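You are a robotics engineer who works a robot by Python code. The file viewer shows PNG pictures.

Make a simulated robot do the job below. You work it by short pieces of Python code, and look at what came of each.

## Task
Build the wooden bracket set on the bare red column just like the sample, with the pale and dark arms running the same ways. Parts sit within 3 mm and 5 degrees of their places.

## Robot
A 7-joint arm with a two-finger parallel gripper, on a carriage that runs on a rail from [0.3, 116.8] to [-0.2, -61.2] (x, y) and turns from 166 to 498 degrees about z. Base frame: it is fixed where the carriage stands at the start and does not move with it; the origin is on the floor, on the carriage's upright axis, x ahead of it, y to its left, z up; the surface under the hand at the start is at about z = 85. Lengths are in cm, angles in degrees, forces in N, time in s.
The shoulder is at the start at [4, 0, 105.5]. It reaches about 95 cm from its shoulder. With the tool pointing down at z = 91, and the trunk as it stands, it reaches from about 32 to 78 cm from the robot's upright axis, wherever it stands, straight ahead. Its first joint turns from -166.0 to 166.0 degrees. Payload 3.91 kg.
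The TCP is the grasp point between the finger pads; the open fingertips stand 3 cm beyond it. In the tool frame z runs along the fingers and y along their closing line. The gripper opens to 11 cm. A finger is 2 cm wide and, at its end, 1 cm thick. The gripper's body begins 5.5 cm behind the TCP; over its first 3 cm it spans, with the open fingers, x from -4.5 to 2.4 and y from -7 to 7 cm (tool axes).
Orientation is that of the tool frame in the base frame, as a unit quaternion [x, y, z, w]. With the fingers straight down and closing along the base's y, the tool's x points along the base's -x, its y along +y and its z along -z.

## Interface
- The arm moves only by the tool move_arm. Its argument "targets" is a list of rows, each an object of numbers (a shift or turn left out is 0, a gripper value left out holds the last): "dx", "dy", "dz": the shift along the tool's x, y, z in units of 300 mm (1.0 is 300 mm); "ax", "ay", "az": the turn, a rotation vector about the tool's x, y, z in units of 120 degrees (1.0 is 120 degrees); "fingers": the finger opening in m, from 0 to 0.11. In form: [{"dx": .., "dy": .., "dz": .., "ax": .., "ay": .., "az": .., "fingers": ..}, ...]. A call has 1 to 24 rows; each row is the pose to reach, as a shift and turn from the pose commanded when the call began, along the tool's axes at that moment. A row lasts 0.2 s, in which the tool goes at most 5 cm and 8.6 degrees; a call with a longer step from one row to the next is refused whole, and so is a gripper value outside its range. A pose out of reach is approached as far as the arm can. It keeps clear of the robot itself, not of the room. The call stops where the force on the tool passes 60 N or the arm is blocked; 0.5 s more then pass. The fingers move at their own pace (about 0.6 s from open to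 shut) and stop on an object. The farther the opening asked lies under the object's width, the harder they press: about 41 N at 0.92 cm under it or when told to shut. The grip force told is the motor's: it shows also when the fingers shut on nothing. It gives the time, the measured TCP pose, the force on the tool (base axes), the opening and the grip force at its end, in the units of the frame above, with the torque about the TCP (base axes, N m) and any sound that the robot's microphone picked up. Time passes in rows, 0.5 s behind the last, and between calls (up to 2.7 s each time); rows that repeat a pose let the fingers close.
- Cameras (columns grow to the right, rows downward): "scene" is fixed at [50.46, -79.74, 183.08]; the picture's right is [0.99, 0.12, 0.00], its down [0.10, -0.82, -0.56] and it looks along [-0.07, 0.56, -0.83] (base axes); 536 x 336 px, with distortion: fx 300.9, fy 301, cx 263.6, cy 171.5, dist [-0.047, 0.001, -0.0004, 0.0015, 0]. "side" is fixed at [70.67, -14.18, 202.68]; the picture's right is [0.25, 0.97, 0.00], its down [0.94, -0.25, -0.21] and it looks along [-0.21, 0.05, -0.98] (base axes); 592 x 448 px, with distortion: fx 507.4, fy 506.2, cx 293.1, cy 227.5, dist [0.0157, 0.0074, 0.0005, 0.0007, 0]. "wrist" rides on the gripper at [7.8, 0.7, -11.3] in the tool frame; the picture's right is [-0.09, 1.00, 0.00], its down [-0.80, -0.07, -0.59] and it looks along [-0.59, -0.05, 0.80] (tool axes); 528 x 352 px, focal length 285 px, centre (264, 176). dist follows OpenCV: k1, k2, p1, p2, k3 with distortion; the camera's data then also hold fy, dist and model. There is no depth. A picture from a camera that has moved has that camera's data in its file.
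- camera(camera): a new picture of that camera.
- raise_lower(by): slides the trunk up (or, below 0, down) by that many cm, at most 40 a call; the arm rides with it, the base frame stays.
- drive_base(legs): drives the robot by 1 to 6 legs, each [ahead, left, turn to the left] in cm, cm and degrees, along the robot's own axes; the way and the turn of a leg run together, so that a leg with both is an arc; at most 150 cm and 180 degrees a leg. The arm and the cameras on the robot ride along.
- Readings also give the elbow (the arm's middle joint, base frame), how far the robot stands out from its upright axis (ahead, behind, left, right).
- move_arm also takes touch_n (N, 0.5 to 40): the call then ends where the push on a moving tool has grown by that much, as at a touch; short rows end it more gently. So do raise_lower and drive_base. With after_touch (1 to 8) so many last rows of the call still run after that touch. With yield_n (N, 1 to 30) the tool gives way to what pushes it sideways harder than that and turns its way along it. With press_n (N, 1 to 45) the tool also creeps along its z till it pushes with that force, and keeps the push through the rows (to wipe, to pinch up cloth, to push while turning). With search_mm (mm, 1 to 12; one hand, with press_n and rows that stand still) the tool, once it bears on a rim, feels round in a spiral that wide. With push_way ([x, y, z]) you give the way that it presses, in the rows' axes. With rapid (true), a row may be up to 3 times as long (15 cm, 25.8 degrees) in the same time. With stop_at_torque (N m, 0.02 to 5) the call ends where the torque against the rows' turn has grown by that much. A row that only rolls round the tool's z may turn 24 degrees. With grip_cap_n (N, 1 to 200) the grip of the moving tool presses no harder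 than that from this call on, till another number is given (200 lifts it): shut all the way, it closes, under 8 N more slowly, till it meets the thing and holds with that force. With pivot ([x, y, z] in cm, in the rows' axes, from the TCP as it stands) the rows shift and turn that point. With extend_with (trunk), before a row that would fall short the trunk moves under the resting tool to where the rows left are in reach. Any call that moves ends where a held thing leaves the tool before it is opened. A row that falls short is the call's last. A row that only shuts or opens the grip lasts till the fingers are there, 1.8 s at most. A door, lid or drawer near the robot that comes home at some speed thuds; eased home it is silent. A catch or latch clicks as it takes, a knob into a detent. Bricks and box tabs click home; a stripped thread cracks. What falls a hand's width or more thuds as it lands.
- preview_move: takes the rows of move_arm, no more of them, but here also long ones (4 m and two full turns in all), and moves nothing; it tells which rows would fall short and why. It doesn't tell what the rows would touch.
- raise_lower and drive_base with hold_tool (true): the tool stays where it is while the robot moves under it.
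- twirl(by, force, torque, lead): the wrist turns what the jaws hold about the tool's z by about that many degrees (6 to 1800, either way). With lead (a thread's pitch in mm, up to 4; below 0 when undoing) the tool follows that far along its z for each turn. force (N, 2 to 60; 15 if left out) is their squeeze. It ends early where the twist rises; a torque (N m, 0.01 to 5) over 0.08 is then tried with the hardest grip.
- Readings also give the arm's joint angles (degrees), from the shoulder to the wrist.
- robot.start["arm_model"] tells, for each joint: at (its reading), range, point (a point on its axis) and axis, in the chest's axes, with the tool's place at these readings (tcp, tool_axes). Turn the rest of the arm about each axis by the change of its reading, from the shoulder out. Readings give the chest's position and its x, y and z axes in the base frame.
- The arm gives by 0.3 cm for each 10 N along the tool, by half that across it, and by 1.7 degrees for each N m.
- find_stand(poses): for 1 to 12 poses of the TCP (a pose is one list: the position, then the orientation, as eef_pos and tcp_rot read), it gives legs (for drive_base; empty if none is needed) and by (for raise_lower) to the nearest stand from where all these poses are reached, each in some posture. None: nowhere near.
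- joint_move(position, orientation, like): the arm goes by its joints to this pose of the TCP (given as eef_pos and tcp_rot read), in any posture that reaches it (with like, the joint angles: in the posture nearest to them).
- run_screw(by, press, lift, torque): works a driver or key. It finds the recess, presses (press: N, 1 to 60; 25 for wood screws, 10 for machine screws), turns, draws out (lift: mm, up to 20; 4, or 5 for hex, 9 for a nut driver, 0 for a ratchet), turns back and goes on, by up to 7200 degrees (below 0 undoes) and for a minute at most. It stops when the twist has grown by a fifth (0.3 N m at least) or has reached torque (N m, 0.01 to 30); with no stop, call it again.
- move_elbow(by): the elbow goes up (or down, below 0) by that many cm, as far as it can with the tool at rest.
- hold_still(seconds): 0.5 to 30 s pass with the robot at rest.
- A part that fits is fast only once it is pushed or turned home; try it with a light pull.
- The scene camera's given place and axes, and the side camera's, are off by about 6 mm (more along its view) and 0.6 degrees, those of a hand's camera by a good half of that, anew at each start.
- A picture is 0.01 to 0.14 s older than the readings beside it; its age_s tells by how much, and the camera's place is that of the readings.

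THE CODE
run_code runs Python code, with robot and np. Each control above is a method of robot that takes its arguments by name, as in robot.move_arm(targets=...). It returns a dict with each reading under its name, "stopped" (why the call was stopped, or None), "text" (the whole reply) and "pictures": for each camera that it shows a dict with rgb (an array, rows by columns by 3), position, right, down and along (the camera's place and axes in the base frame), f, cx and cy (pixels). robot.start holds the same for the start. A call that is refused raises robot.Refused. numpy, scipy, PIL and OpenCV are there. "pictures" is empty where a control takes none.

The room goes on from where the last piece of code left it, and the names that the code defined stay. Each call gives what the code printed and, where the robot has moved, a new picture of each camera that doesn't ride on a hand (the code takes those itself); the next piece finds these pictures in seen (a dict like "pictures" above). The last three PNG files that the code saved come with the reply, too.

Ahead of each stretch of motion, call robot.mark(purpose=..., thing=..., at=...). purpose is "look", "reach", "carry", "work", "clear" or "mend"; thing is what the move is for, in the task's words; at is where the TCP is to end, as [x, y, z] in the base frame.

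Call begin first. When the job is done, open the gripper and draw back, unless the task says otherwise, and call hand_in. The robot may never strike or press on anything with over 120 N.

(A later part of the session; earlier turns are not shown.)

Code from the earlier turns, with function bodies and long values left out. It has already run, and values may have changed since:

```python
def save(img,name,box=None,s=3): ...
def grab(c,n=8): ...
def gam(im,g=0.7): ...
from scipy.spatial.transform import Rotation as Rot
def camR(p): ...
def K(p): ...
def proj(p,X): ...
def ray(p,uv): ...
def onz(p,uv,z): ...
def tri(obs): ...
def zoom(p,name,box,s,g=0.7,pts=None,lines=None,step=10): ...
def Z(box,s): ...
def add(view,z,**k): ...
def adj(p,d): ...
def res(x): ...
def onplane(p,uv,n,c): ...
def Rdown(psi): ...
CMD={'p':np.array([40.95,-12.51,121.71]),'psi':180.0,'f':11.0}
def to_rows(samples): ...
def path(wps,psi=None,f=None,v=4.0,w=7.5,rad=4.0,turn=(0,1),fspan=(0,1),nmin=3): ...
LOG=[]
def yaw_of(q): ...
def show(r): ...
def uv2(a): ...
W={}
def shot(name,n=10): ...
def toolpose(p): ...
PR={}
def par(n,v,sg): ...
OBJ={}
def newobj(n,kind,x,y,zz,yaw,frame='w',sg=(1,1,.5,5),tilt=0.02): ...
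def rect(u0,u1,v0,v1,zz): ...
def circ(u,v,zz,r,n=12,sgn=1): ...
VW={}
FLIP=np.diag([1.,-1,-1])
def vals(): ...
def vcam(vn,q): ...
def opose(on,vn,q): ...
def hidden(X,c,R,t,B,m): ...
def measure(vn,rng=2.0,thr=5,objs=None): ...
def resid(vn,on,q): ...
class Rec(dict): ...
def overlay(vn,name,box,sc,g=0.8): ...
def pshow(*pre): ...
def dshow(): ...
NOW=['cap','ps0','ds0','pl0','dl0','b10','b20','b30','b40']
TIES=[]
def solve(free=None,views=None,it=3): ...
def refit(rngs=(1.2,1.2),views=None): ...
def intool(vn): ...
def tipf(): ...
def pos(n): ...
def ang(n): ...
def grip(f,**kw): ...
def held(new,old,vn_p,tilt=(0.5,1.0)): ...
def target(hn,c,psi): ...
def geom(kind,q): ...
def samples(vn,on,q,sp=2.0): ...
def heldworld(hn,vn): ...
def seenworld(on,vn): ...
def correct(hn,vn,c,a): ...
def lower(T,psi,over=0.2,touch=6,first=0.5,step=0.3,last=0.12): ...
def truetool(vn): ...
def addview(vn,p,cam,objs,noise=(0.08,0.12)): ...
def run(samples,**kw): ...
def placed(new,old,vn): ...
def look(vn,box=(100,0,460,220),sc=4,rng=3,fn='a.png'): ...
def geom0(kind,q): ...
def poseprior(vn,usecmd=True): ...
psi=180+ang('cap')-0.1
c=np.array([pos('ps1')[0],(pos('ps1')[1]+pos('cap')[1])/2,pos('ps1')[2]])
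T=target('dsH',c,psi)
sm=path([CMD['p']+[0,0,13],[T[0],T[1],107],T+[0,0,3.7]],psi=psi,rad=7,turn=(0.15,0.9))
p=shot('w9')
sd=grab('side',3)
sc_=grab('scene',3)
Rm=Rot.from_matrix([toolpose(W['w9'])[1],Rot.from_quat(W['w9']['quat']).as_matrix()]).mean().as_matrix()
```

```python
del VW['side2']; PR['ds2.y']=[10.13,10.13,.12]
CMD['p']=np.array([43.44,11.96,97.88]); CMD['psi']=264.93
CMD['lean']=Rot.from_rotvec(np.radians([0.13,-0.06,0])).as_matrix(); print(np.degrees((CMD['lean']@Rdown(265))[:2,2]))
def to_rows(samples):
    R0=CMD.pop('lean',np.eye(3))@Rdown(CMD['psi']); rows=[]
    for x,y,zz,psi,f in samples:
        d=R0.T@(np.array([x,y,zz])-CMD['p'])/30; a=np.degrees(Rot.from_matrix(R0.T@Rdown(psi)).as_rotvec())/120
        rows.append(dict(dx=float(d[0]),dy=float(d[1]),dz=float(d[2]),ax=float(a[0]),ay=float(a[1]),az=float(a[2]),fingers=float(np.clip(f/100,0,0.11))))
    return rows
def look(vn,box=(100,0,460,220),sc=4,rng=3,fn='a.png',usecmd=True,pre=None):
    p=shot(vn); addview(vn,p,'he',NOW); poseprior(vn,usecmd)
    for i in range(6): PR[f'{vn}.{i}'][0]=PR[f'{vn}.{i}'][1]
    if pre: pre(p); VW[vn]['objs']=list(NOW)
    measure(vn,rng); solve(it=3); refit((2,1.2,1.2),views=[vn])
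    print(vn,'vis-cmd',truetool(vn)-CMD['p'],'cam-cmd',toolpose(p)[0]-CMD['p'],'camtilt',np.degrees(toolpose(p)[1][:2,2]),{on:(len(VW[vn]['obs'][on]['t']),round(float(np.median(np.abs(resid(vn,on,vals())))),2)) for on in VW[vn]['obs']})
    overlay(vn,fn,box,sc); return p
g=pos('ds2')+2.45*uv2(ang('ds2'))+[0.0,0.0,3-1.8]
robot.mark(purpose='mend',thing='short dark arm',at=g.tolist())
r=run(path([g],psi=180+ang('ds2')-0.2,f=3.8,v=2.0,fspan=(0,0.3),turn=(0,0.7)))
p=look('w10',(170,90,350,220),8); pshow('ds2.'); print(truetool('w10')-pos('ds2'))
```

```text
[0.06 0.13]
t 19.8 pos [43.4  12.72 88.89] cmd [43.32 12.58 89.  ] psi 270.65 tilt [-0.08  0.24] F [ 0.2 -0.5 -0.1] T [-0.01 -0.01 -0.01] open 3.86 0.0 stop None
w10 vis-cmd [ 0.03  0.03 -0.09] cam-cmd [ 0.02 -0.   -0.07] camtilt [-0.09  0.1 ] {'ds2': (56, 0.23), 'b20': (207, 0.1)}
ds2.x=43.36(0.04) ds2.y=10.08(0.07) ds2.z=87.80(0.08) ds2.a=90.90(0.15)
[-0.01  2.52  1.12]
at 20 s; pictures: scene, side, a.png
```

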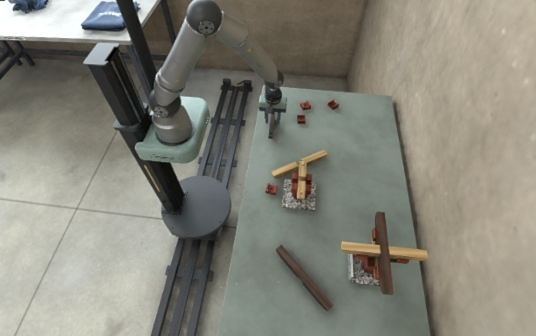

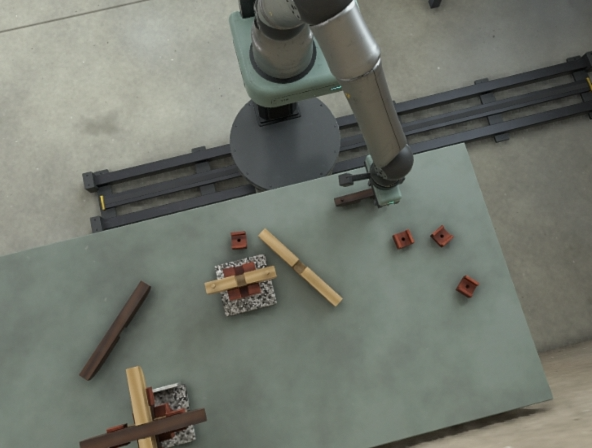

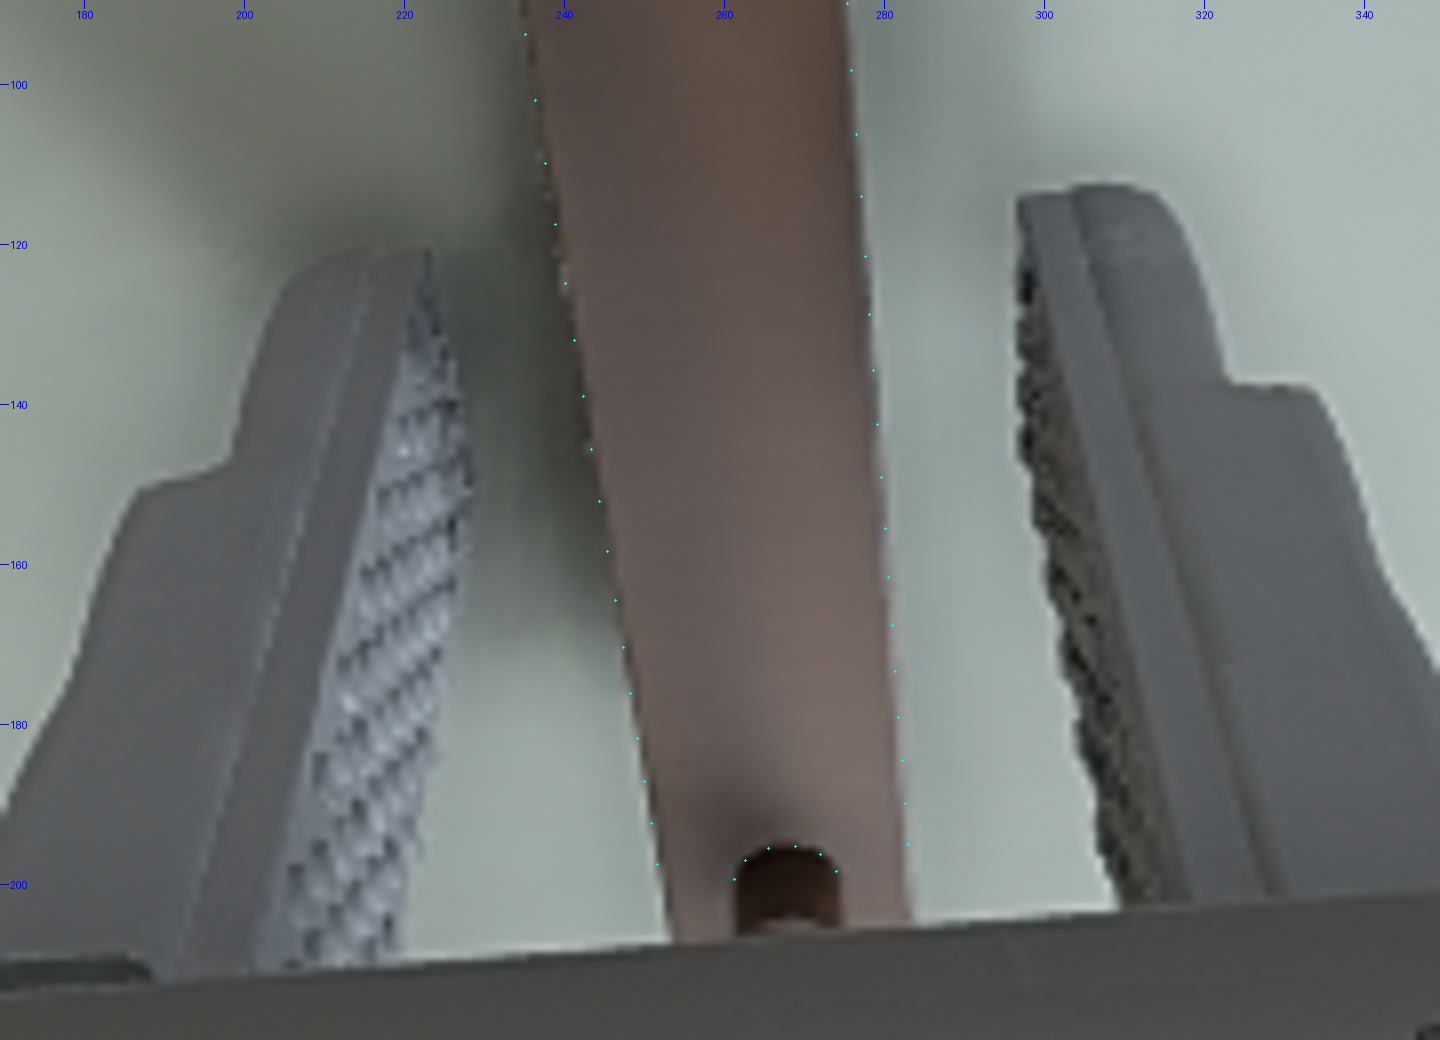

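```python
r=grip(0)
p=look('w11',(170,0,350,220),5,pre=lambda p:held('dsG','ds2',p)); pshow('dsG.')
robot.mark(purpose='carry',thing='short dark arm',at=[59.4,-22.3,97.5])
r=run(path([CMD['p']+[0,0,1.0]],v=0.5))
p=shot('w12')
zoom(p,'b.png',(170,0,350,220),5,g=0.8,step=20)
addview('w12',p,'he',NOW); measure('w12',3); print(np.round(resid('w12','dsG',vals()),1)); print(np.round(resid('w11','dsG',vals()),1)); poseprior('w12')
```

```text
t 20.4 pos [43.39 12.72 88.9 ] cmd [43.32 12.58 89.  ] psi 270.65 tilt [-0.08  0.24] F [-0.3  0.  -0.3] T [ 0.01  0.   -0.01] open 1.69 40.6 stop None
expected in hand [ 2.5   0.01 -1.14] 0.27435062665523446
w11 vis-cmd [ 0.01  0.03 -0.07] cam-cmd [ 0.01 -0.   -0.06] camtilt [-0.08  0.1 ] {'dsG': (34, 0.17), 'b20': (209, 0.1)}
dsG.x=2.54(0.13) dsG.y=0.02(0.02) dsG.z=-1.11(0.10) dsG.a=0.06(0.23) dsG.r=0.01(0.50) dsG.p=-0.14(0.92)
t 21.3 pos [43.39 12.62 89.93] cmd [43.32 12.58 90.  ] psi 270.73 tilt [-0.08  0.24] F [ 0.5  0.1 -0.6] T [ 0.02 -0.01 -0.02] open 1.69 40.8 stop None
[-1.2  0.4 -0.1  0.2 -0.2 -0.  -0.2 -0.1  0.1 -0.2 -0.2 -0.   0.1 -0.  -0.3 -0.2 -0.  -0.3 -0.  -0.1 -0.  -0.3  0.1 -0.1 -0.3 -0.1  0.3 -0.  -0.
  0.   0.1  0.1 -0.4 -0.2  0. ]
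[ 1.   0.4  0.1  0.2 -0.1 -0.  -0.2 -0.1  0.1 -0.2 -0.2 -0.  -0.   0.2 -0.5  0.9  1.  -0.2 -0.4 -0.1 -0.4 -0.  -0.3  0.7 -0.1  0.3 -0.  -0.   0.
  0.   0.1 -0.4 -0.3  0.1]
at 21 s; pictures: scene, side, a.png, b.png
```

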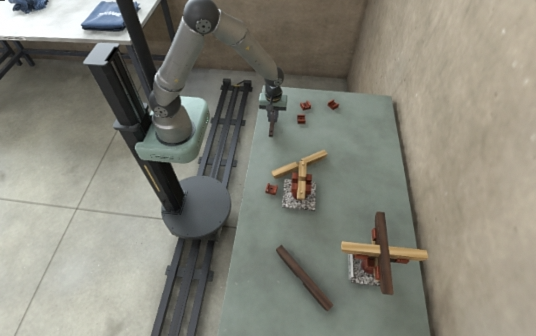

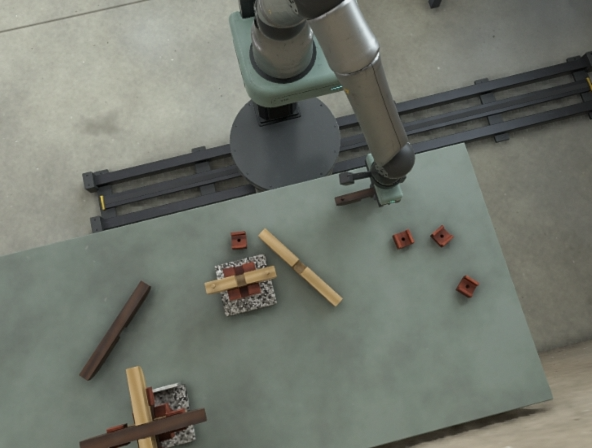

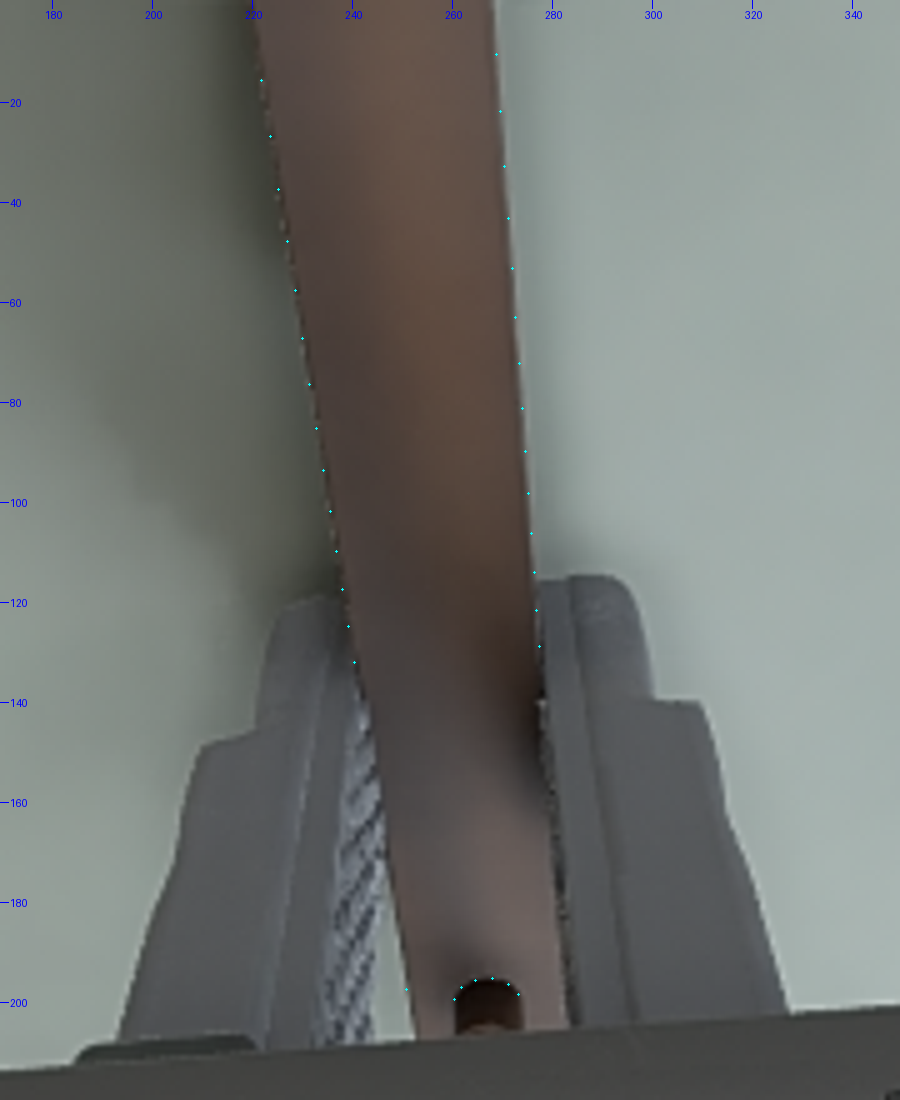

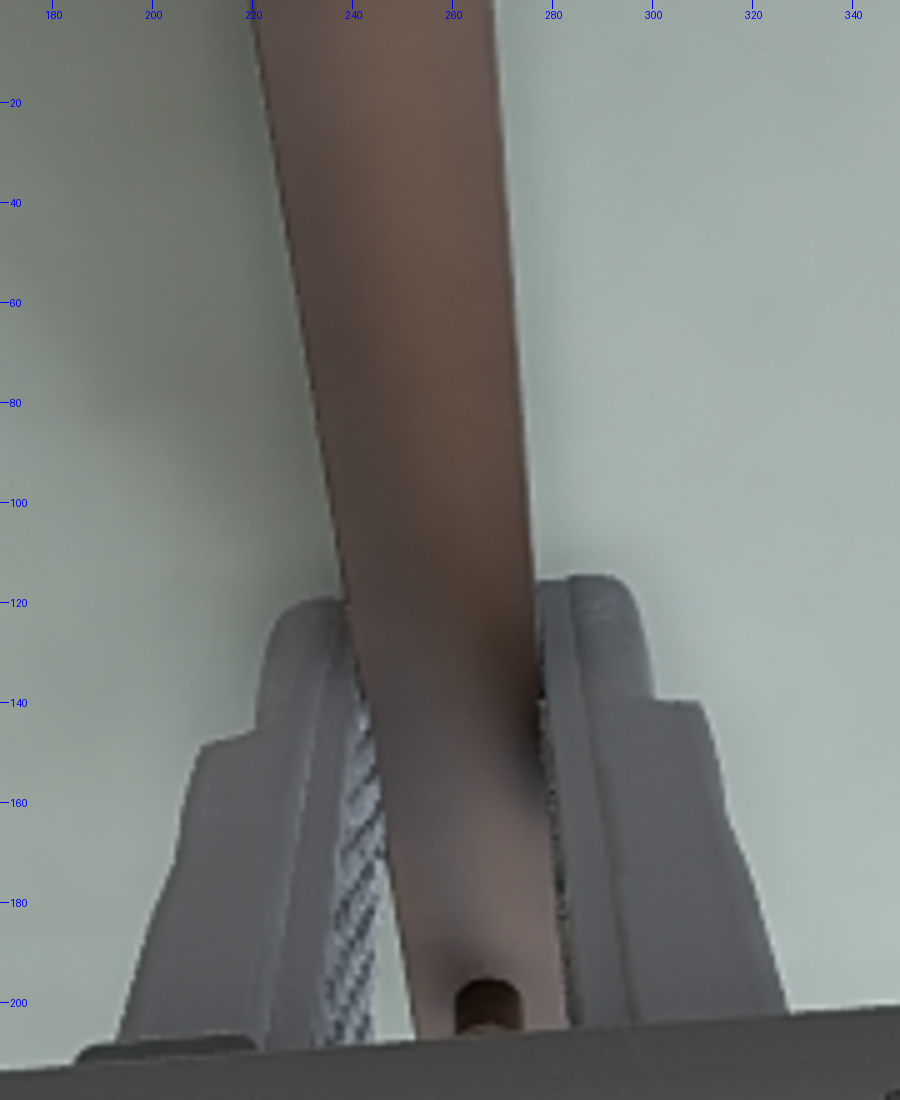

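```python
PR['dsG.p']=[0,0,.2]; PR['dsG.z']=[-1.12,-1.12,.05]; PR['dsG.x']=[2.52,2.52,.08]
psi=180+ang('cap')-0.1
c=np.array([pos('ps1')[0],(pos('ps1')[1]+pos('cap')[1])/2,pos('ps1')[2]])
T=target('dsG',c,psi); print(T)
CMD['lean']=Rot.from_rotvec(np.radians([0.1,0.04,0])).as_matrix(); CMD['p']=CMD['p']+[.02,.02,-.06]
robot.mark(purpose='carry',thing='short dark arm',at=T.tolist())
sm=path([CMD['p']+[0,0,9],[T[0],T[1],106],T+[0,0,3.7]],psi=psi,rad=6,turn=(0.1,0.88),v=3.4)
r=run(sm)
p=look('w13',(110,0,410,210),5); pshow('dsG.','cap.','ps1.','he'); dshow()
print(heldworld('dsG','w13'),seenworld('cap','w13'),seenworld('ps1','w13'))
```

```text
[ 59.4  -22.3   97.43]
t 25.8 pos [ 59.38 -22.26 101.25] cmd [ 59.4  -22.3  101.13] psi 180.11 tilt [-0.11 -0.  ] F [-0.2  0.5 -1.1] T [0.01 0.   0.  ] open 1.69 41.2 stop None
w13 vis-cmd [-0.04  0.1   0.13] cam-cmd [-0.06  0.21  0.27] camtilt [0.04 0.03] {'cap': (92, 0.15), 'ps1': (297, 0.31), 'dsG': (35, 0.21), 'pl0': (206, 0.11)}
dsG.x=2.55(0.06) dsG.y=0.02(0.02) dsG.z=-1.11(0.04) dsG.a=0.13(0.14) dsG.r=0.03(0.50) dsG.p=-0.03(0.20)
cap.x=56.93(0.03) cap.y=-22.31(0.03) cap.z=94.56(0.07) cap.a=-0.08(0.10)
ps1.x=56.89(0.03) ps1.y=-22.32(0.03) ps1.z=96.28(0.07) ps1.a=269.85(0.10) ps1.r=-0.14(0.26) ps1.p=0.02(0.18)
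he0=0.09(0.03) he1=0.07(0.04) he2=0.38(0.06) he3=-0.00(0.08) he4=-0.14(0.07) he5=-0.44(0.07)
Ls=14.99 Ll=24.00 Wp=2.40 Wds=1.78 Wl=2.40 H=2.96 Ns=1.86 Nl=2.52 pu=5.80 ph=0.74 pr=0.39 cW=6.81 cSx=1.87 cSy=2.51 cD=1.30 bL=3.40 bW=3.80 bC=2.50 bE=1.00 br=0.41 du=-0.10 dv=-0.03 bias=-0.03 chA=0.01 chN=0.15 chC=0.15 chCi=0.15 chB=0.12 chBi=0.11 bF=1.20
(array([ 56.78, -22.1 , 100.28]), np.float64(180.14896971812132), array([-0.01, -0.  ])) (array([ 56.91, -22.2 ,  94.69]), np.float64(-0.08103460136807429)) (array([ 56.86, -22.2 ,  96.42]), np.float64(-90.14909993458703))
at 26 s; pictures: scene, side, a.png
```

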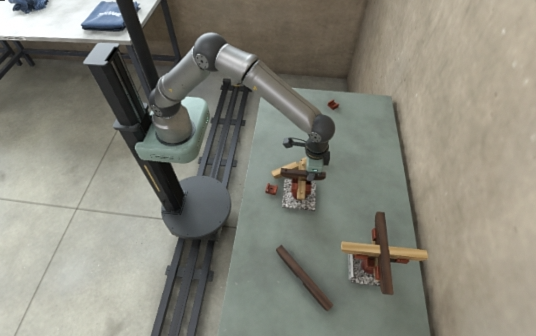

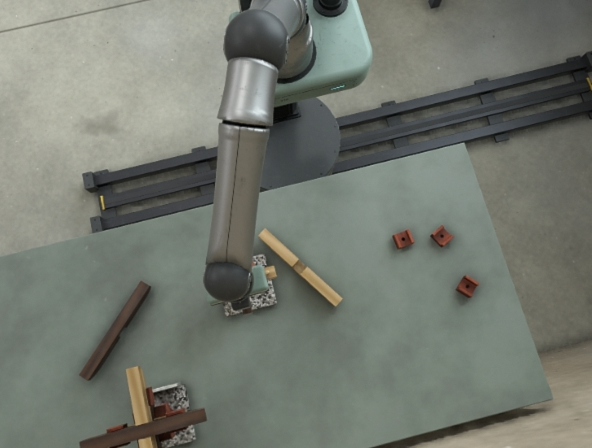

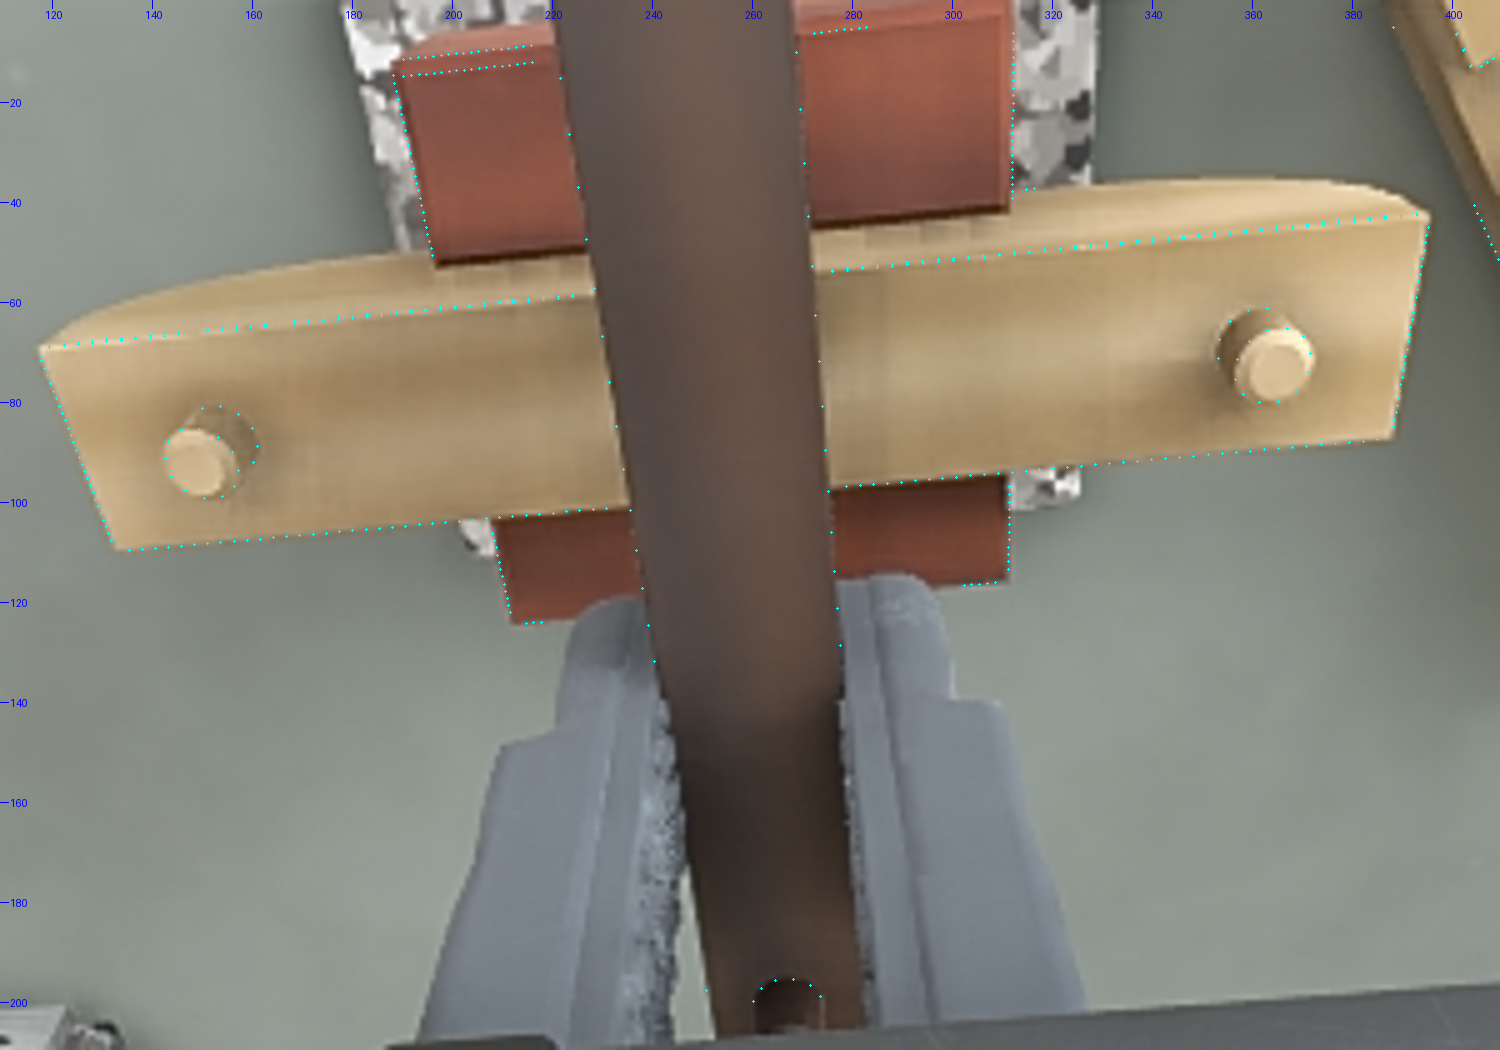

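```python
c,a=seenworld('ps1','w13'); c[0]+=0.01
T,psi=correct('dsG','w13',c,179.89); print(T,psi)
robot.mark(purpose='carry',thing='short dark arm',at=T.tolist())
r=lower(T+[0,0,.3],psi,over=.45,touch=5,first=0.4,step=0.35)
p=look('w14',(90,0,430,210),4.5,usecmd=False); print(truetool('w14'))
print(heldworld('dsG','w14'),seenworld('cap','w14'),seenworld('ps1','w14'))
```

```text
[ 59.49 -22.4   97.27] 179.57503806922523
t 29.1 pos [ 59.44 -22.37  97.8 ] cmd [ 59.49 -22.4   97.8 ] psi 179.54 tilt [ 0.11 -0.  ] F [0.5 1.4 0.7] T [-0.03  0.   -0.01] open 1.69 40.9 stop stopped in row 14: the force on the tool changed by as much as was asked; the commanded pose now lies on the row's line, as far along as the tool got
w14 vis-cmd [-0.02  0.04  0.02] cam-cmd [ 0.01 -0.1   0.11] camtilt [-0.    0.07] {'cap': (143, 0.16), 'ps1': (317, 0.19), 'dsG': (35, 0.36), 'pl0': (218, 0.1)}
[ 59.47 -22.36  97.82]
(array([ 56.94, -22.5 ,  96.8 ]), np.float64(179.6952705547625), array([ 0.04, -0.03])) (array([ 56.96, -22.47,  94.67]), np.float64(-0.0969596055671954)) (array([ 56.91, -22.47,  96.38]), np.float64(-90.16995867625747))
at 29 s; pictures: scene, side, a.png
```

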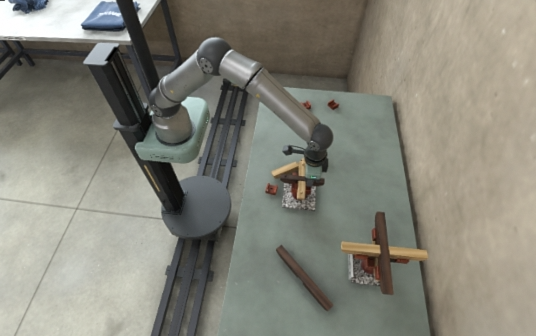

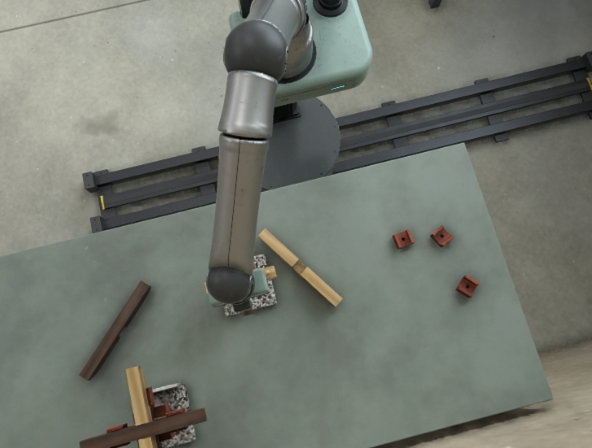

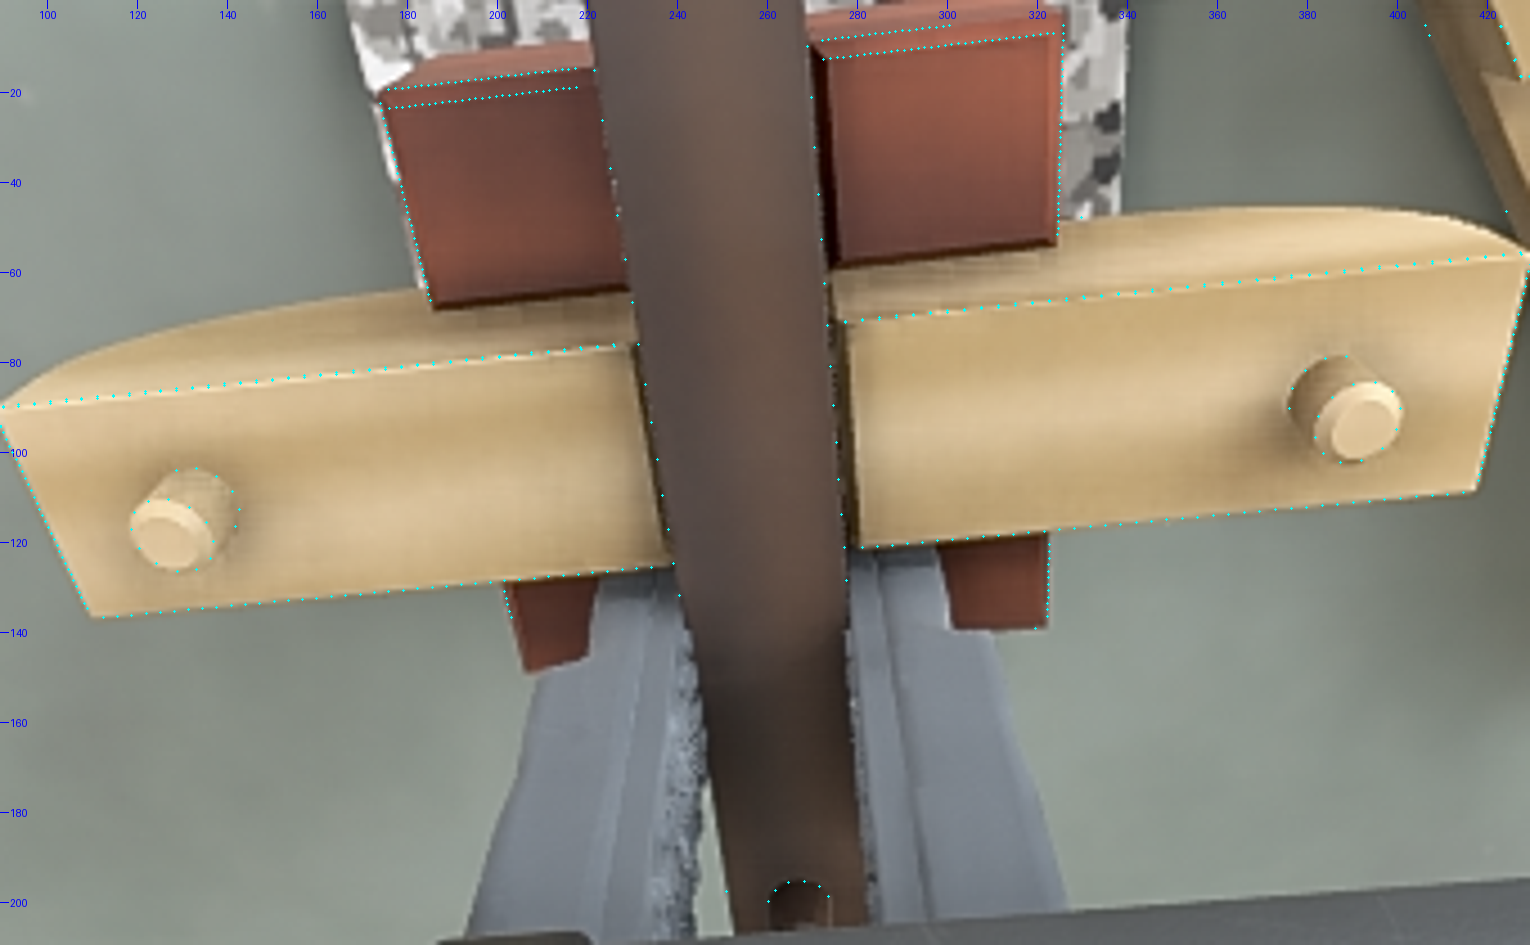

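```python
robot.mark(purpose='clear',thing='short dark arm',at=CMD['p'].tolist())
r=grip(3.6)
def pre(p):
    newobj('ds1','ds',*(pos('ps1')+[0,0,0.05]),179.8,sg=(.1,.3,.4,2),tilt=(0.3,1)); NOW[NOW.index('dsG')]='ds1'
p=look('w15',(90,0,430,210),4.5,usecmd=False,pre=pre); pshow('ds1.','ps1.','cap.')
```

```text
t 29.7 pos [ 59.43 -22.38  97.8 ] cmd [ 59.49 -22.4   97.8 ] psi 179.54 tilt [ 0.11 -0.  ] F [-0.6 -0.2  0.1] T [0.01 0.01 0.02] open 3.56 0.0 stop None
w15 vis-cmd [-0.03  0.02  0.03] cam-cmd [ 0.   -0.11  0.11] camtilt [-0.    0.06] {'cap': (139, 0.17), 'ps1': (310, 0.19), 'ds1': (60, 0.22), 'pl0': (215, 0.1)}
ds1.x=56.84(0.08) ds1.y=-22.34(0.03) ds1.z=96.47(0.09) ds1.a=179.64(0.14) ds1.r=0.00(0.30) ds1.p=-0.65(0.78)
ps1.x=56.87(0.03) ps1.y=-22.34(0.03) ps1.z=96.29(0.06) ps1.a=269.81(0.09) ps1.r=-0.07(0.21) ps1.p=0.00(0.12)
cap.x=56.92(0.03) cap.y=-22.34(0.03) cap.z=94.58(0.06) cap.a=-0.12(0.09)
at 30 s; pictures: scene, side, a.png
```

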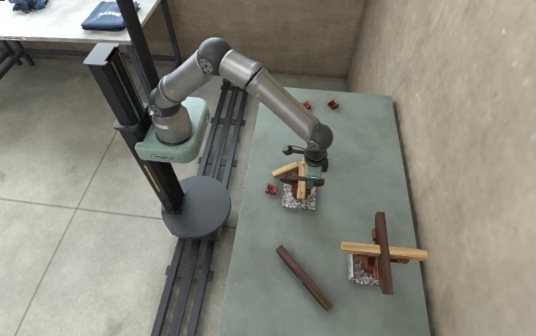

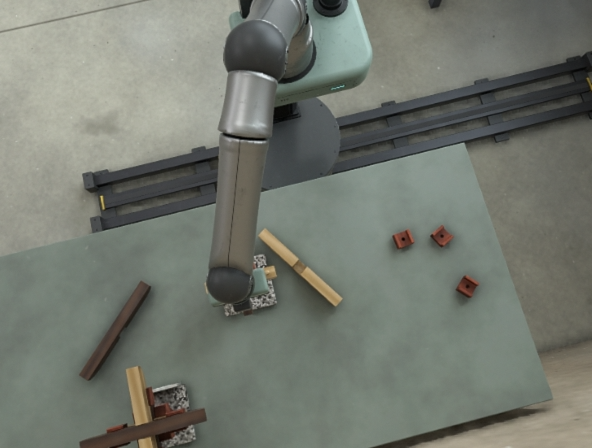

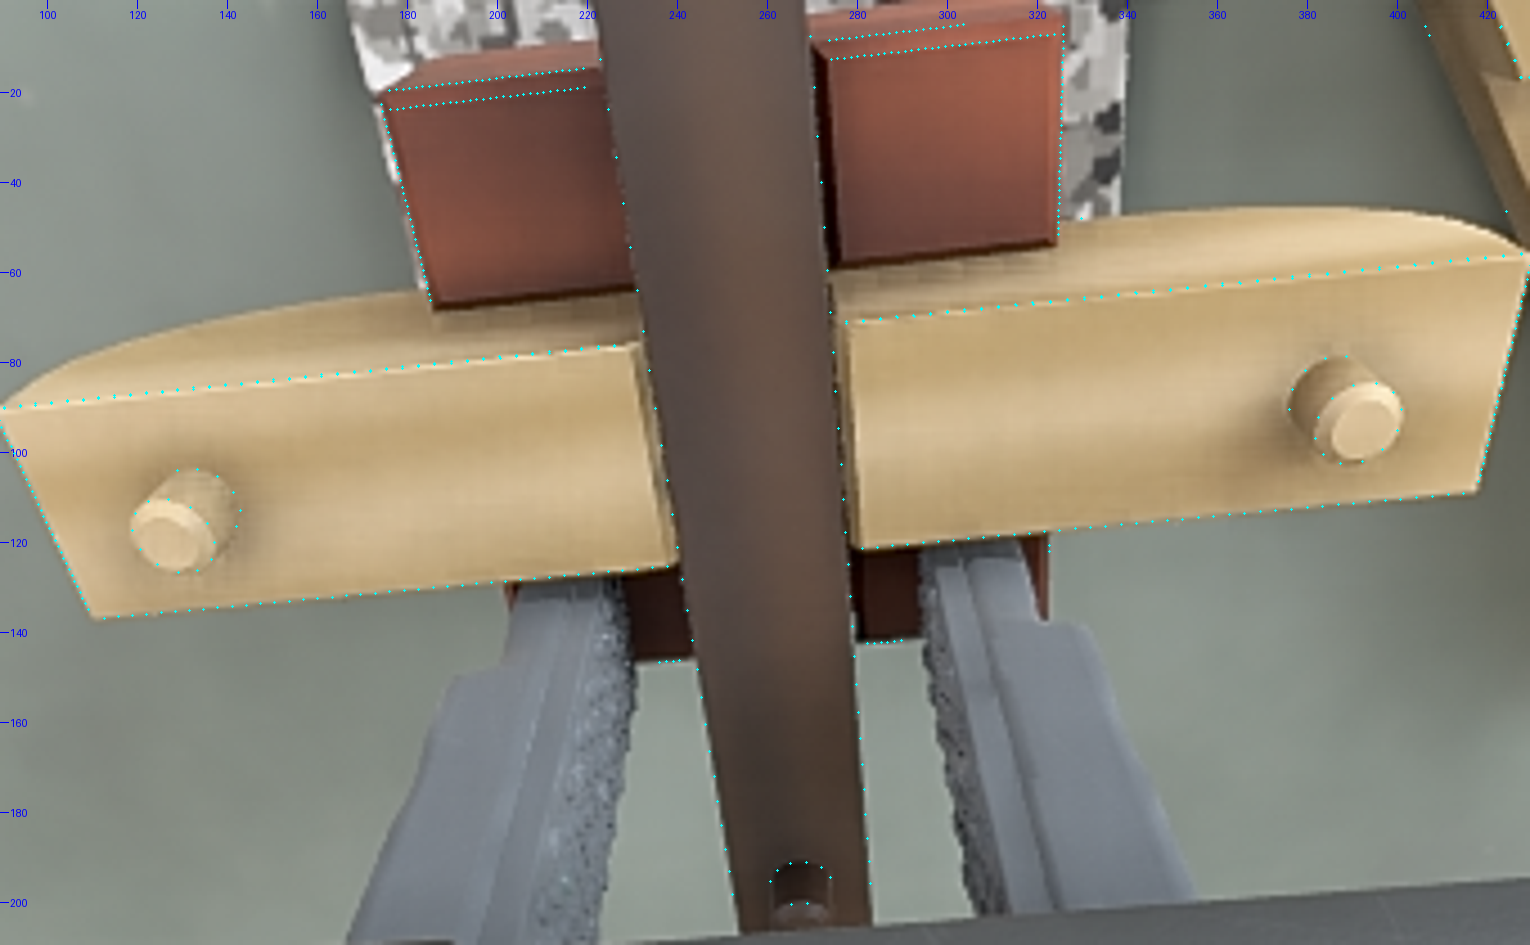

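```python
def Rdown(psi,th=0.0):
    a=np.radians(psi); x=np.array([np.cos(a),np.sin(a),0]); zz=np.array([0,0,-1.])
    return np.c_[x,np.cross(zz,x),zz]@Rot.from_euler('y',-th,degrees=True).as_matrix()
print(Rdown(180,18))
CMD['th']=0.0
def full(samples):
    samples=np.array(samples,float)
    return samples if samples.shape[1]==6 else np.c_[samples,np.full(len(samples),CMD['th'])]
def to_rows(samples):
    R0=CMD.pop('lean',np.eye(3))@Rdown(CMD['psi'],CMD['th']); rows=[]
    for x,y,zz,psi,f,th in full(samples):
        d=R0.T@(np.array([x,y,zz])-CMD['p'])/30; a=np.degrees(Rot.from_matrix(R0.T@Rdown(psi,th)).as_rotvec())/120
        rows.append(dict(dx=float(d[0]),dy=float(d[1]),dz=float(d[2]),ax=float(a[0]),ay=float(a[1]),az=float(a[2]),fingers=float(np.clip(f/100,0,0.11))))
    return rows
def lean(sm,th,span=(0.1,0.85)):
    t=np.arange(1,len(sm)+1)/len(sm); u=np.clip((t-span[0])/(span[1]-span[0]),0,1); u=u*u*(3-2*u)
    return np.c_[sm,CMD['th']+(th-CMD['th'])*u]
def run(samples,**kw):
    samples=full(samples)
    for i in range(0,len(samples),24):
        ch=samples[i:i+24]
        r=robot.move_arm(targets=to_rows(ch),**kw); LOG.append(r)
        CMD['p']=ch[-1][:3].copy(); CMD['psi'],CMD['f'],CMD['th']=ch[-1][3:]
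        if r['stopped']:
            if 'touch_n' in kw and 'as much as was asked' in r['stopped']: CMD['p'][2]=r['eef_pos'][2]
            else:
                CMD['p']=np.array(r['eef_pos'],float); CMD['psi']+=((yaw_of(r['tcp_rot'])[0]-CMD['psi']+180)%360-180)
                show(r); raise RuntimeError(r['text'])
            break
    show(r)
    for k in r:
        if k not in robot.start and k not in('mean force',"joints allow a turn about the tool's z of") and not k.startswith('stopped'): print(k,r[k])
    return r
def shot(name,n=10):
    p=grab('wrist',n); p['cmd']=(CMD['p'].copy(),CMD['psi'],CMD['th']); p['eef']=np.array(LOG[-1]['eef_pos']); p['quat']=np.array(LOG[-1]['tcp_rot']); p['open']=LOG[-1]['opening']
    W[name]=p; return p
def poseprior(vn,usecmd=True):
    p=VW[vn]['p']; tp,tR=toolpose(p); est=np.mean([tp,p['eef']]+([p['cmd'][0]] if usecmd else []),0)
    Rs=[tR,Rot.from_quat(p['quat']).as_matrix()]+([Rdown(*p['cmd'][1:])] if usecmd else [])
    Re=Rot.from_matrix(Rs).mean().as_matrix(); d=np.r_[tp-est,np.degrees(Rot.from_matrix(tR@Re.T).as_rotvec())]
    for i in range(6): PR[f'{vn}.{i}'][1:]=[d[i],(0.055 if i<3 else 0.09)*(1 if usecmd else 1.25)]
def held(new,old,vn,sg=(.1,.3,.06,2),tilt=(0.5,0.5),centre=True):
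    tp,tR=toolpose(VW[vn]['p']); A=tR@FLIP; R,t=opose(old,vn,vals()); t=A.T@(t-tp); Rr=A.T@R
    if Rr[0,0]<-.7: Rr=Rr@np.diag([-1.,-1,1])
    a,pp,rr=Rot.from_matrix(Rr).as_euler('ZYX',degrees=True); print('expected in hand',t,np.array([a,pp,rr]))
    if centre: t[1]=0.01; a=90*round(a/90)
    newobj(new,OBJ[old][0],*t,a,frame='t',sg=sg,tilt=tilt); PR[new+'.p'][:2]=[pp,pp]; PR[new+'.r'][:2]=[rr,rr]; NOW[NOW.index(old)]=new
TZ=pos('b10')[2]-1.2; TH=18; psi=ang('b10')+90; R=Rdown(psi,TH)
tip=pos('b10')+0.5*uv2(psi); tip[2]=TZ+0.17+np.sin(np.radians(TH))
g=tip-3.17*R[:,2]; print(TZ,pos('b10'),psi,g)
for yy in(-2,0,2): print(g+R@[-4.5,yy,-5.5],g+R@[-4.5,yy,-8.5])
sm=lean(path([CMD['p']+[0,0,6],[g[0]-.5,g[1],103.8],g+[-.3,0,5]],psi=psi,f=5.4,rad=4,v=3.4,turn=(.2,.9),fspan=(.3,.8)),TH,(.2,.8))
print(sm); print(robot.preview_move(targets=to_rows(sm))['text'])
```

```text
[[-0.95  0.    0.31]
 [ 0.    1.   -0.  ]
 [-0.31  0.   -0.95]]
84.77524293071801 [ 46.47 -21.44  85.98] 171.03790460815412 [ 45.01 -21.21  88.27]
[ 47.24 -23.59  94.89] [ 46.33 -23.44  97.74]
[ 47.55 -21.61  94.89] [ 46.64 -21.47  97.74]
[ 47.87 -19.64  94.89] [ 46.95 -19.49  97.74]
[[ 59.49 -22.4   98.33 179.58   3.6    0.  ]
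 [ 59.49 -22.4   99.93 179.58   3.6    0.  ]
 [ 59.02 -22.37 102.5  179.4    3.6    0.35]
 [ 56.22 -22.14 103.77 178.42   3.72   2.27]
 [ 53.04 -21.89 103.8  177.22   4.02   5.35]
 [ 49.86 -21.64 103.8  176.02   4.32   9.  ]
 [ 46.71 -21.38 103.53 174.83   4.62  12.65]
 [ 44.72 -21.22 101.24 173.63   4.92  15.73]
 [ 44.61 -21.21  98.06 172.44   5.22  17.65]
 [ 44.67 -21.21  95.4  171.34   5.4   18.  ]
 [ 44.7  -21.21  93.8  171.04   5.4   18.  ]
 [ 44.71 -21.21  93.27 171.04   5.4   18.  ]]
every row is in reach
at 30 s; pictures: scene, side
```

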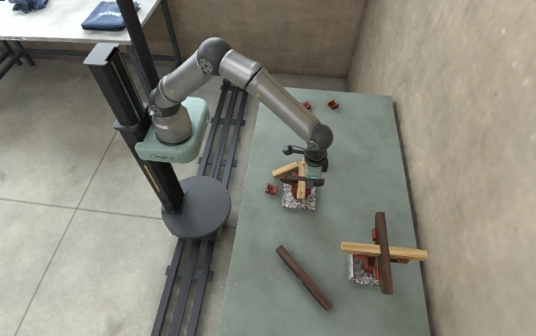

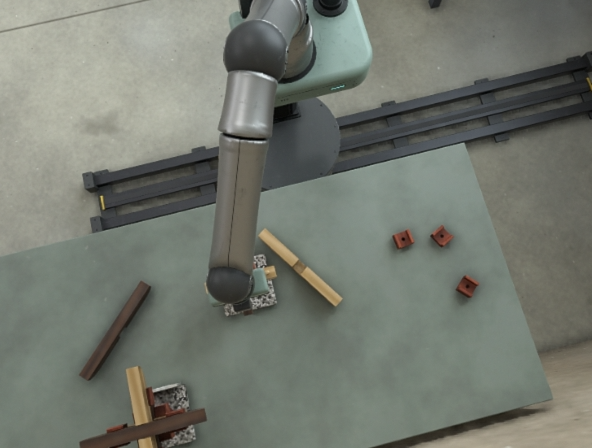

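```python
sm=lean(path([CMD['p']+[0,0,6],[g[0]-.5,g[1],103.8],g+[-.3,0,4.5]],psi=psi,f=4.7,rad=4,v=3.4,turn=(.2,.9),fspan=(.3,.6)),TH,(.2,.8))
robot.mark(purpose='reach',thing='first small block',at=g.tolist())
r=run(sm)
p=look('w16',(130,20,400,210),5); pshow('b10.')
sd=grab('side',3); sc_=grab('scene',3)
zoom(sd,'b.png',(180,180,310,330),7); zoom(sc_,'c.png',(225,130,335,220),10)
```

```text
t 32.5 pos [ 44.64 -21.24  92.71] cmd [ 44.71 -21.21  92.77] psi 171.16 tilt [17.4  -2.59] F [ 0.3 -0.1  0.1] T [0.02 0.   0.  ] open 4.64 0.0 stop None
w16 vis-cmd [-0.05  0.01 -0.11] cam-cmd [ 0.08  0.08 -0.14] camtilt [17.4  -2.73] {'pl0': (255, 0.2), 'dl0': (41, 0.2), 'b10': (231, 0.13)}
b10.x=46.47(0.03) b10.y=-21.45(0.02) b10.z=86.02(0.06) b10.a=81.02(0.14)
at 33 s; pictures: scene, side, a.png, b.png, c.png
```

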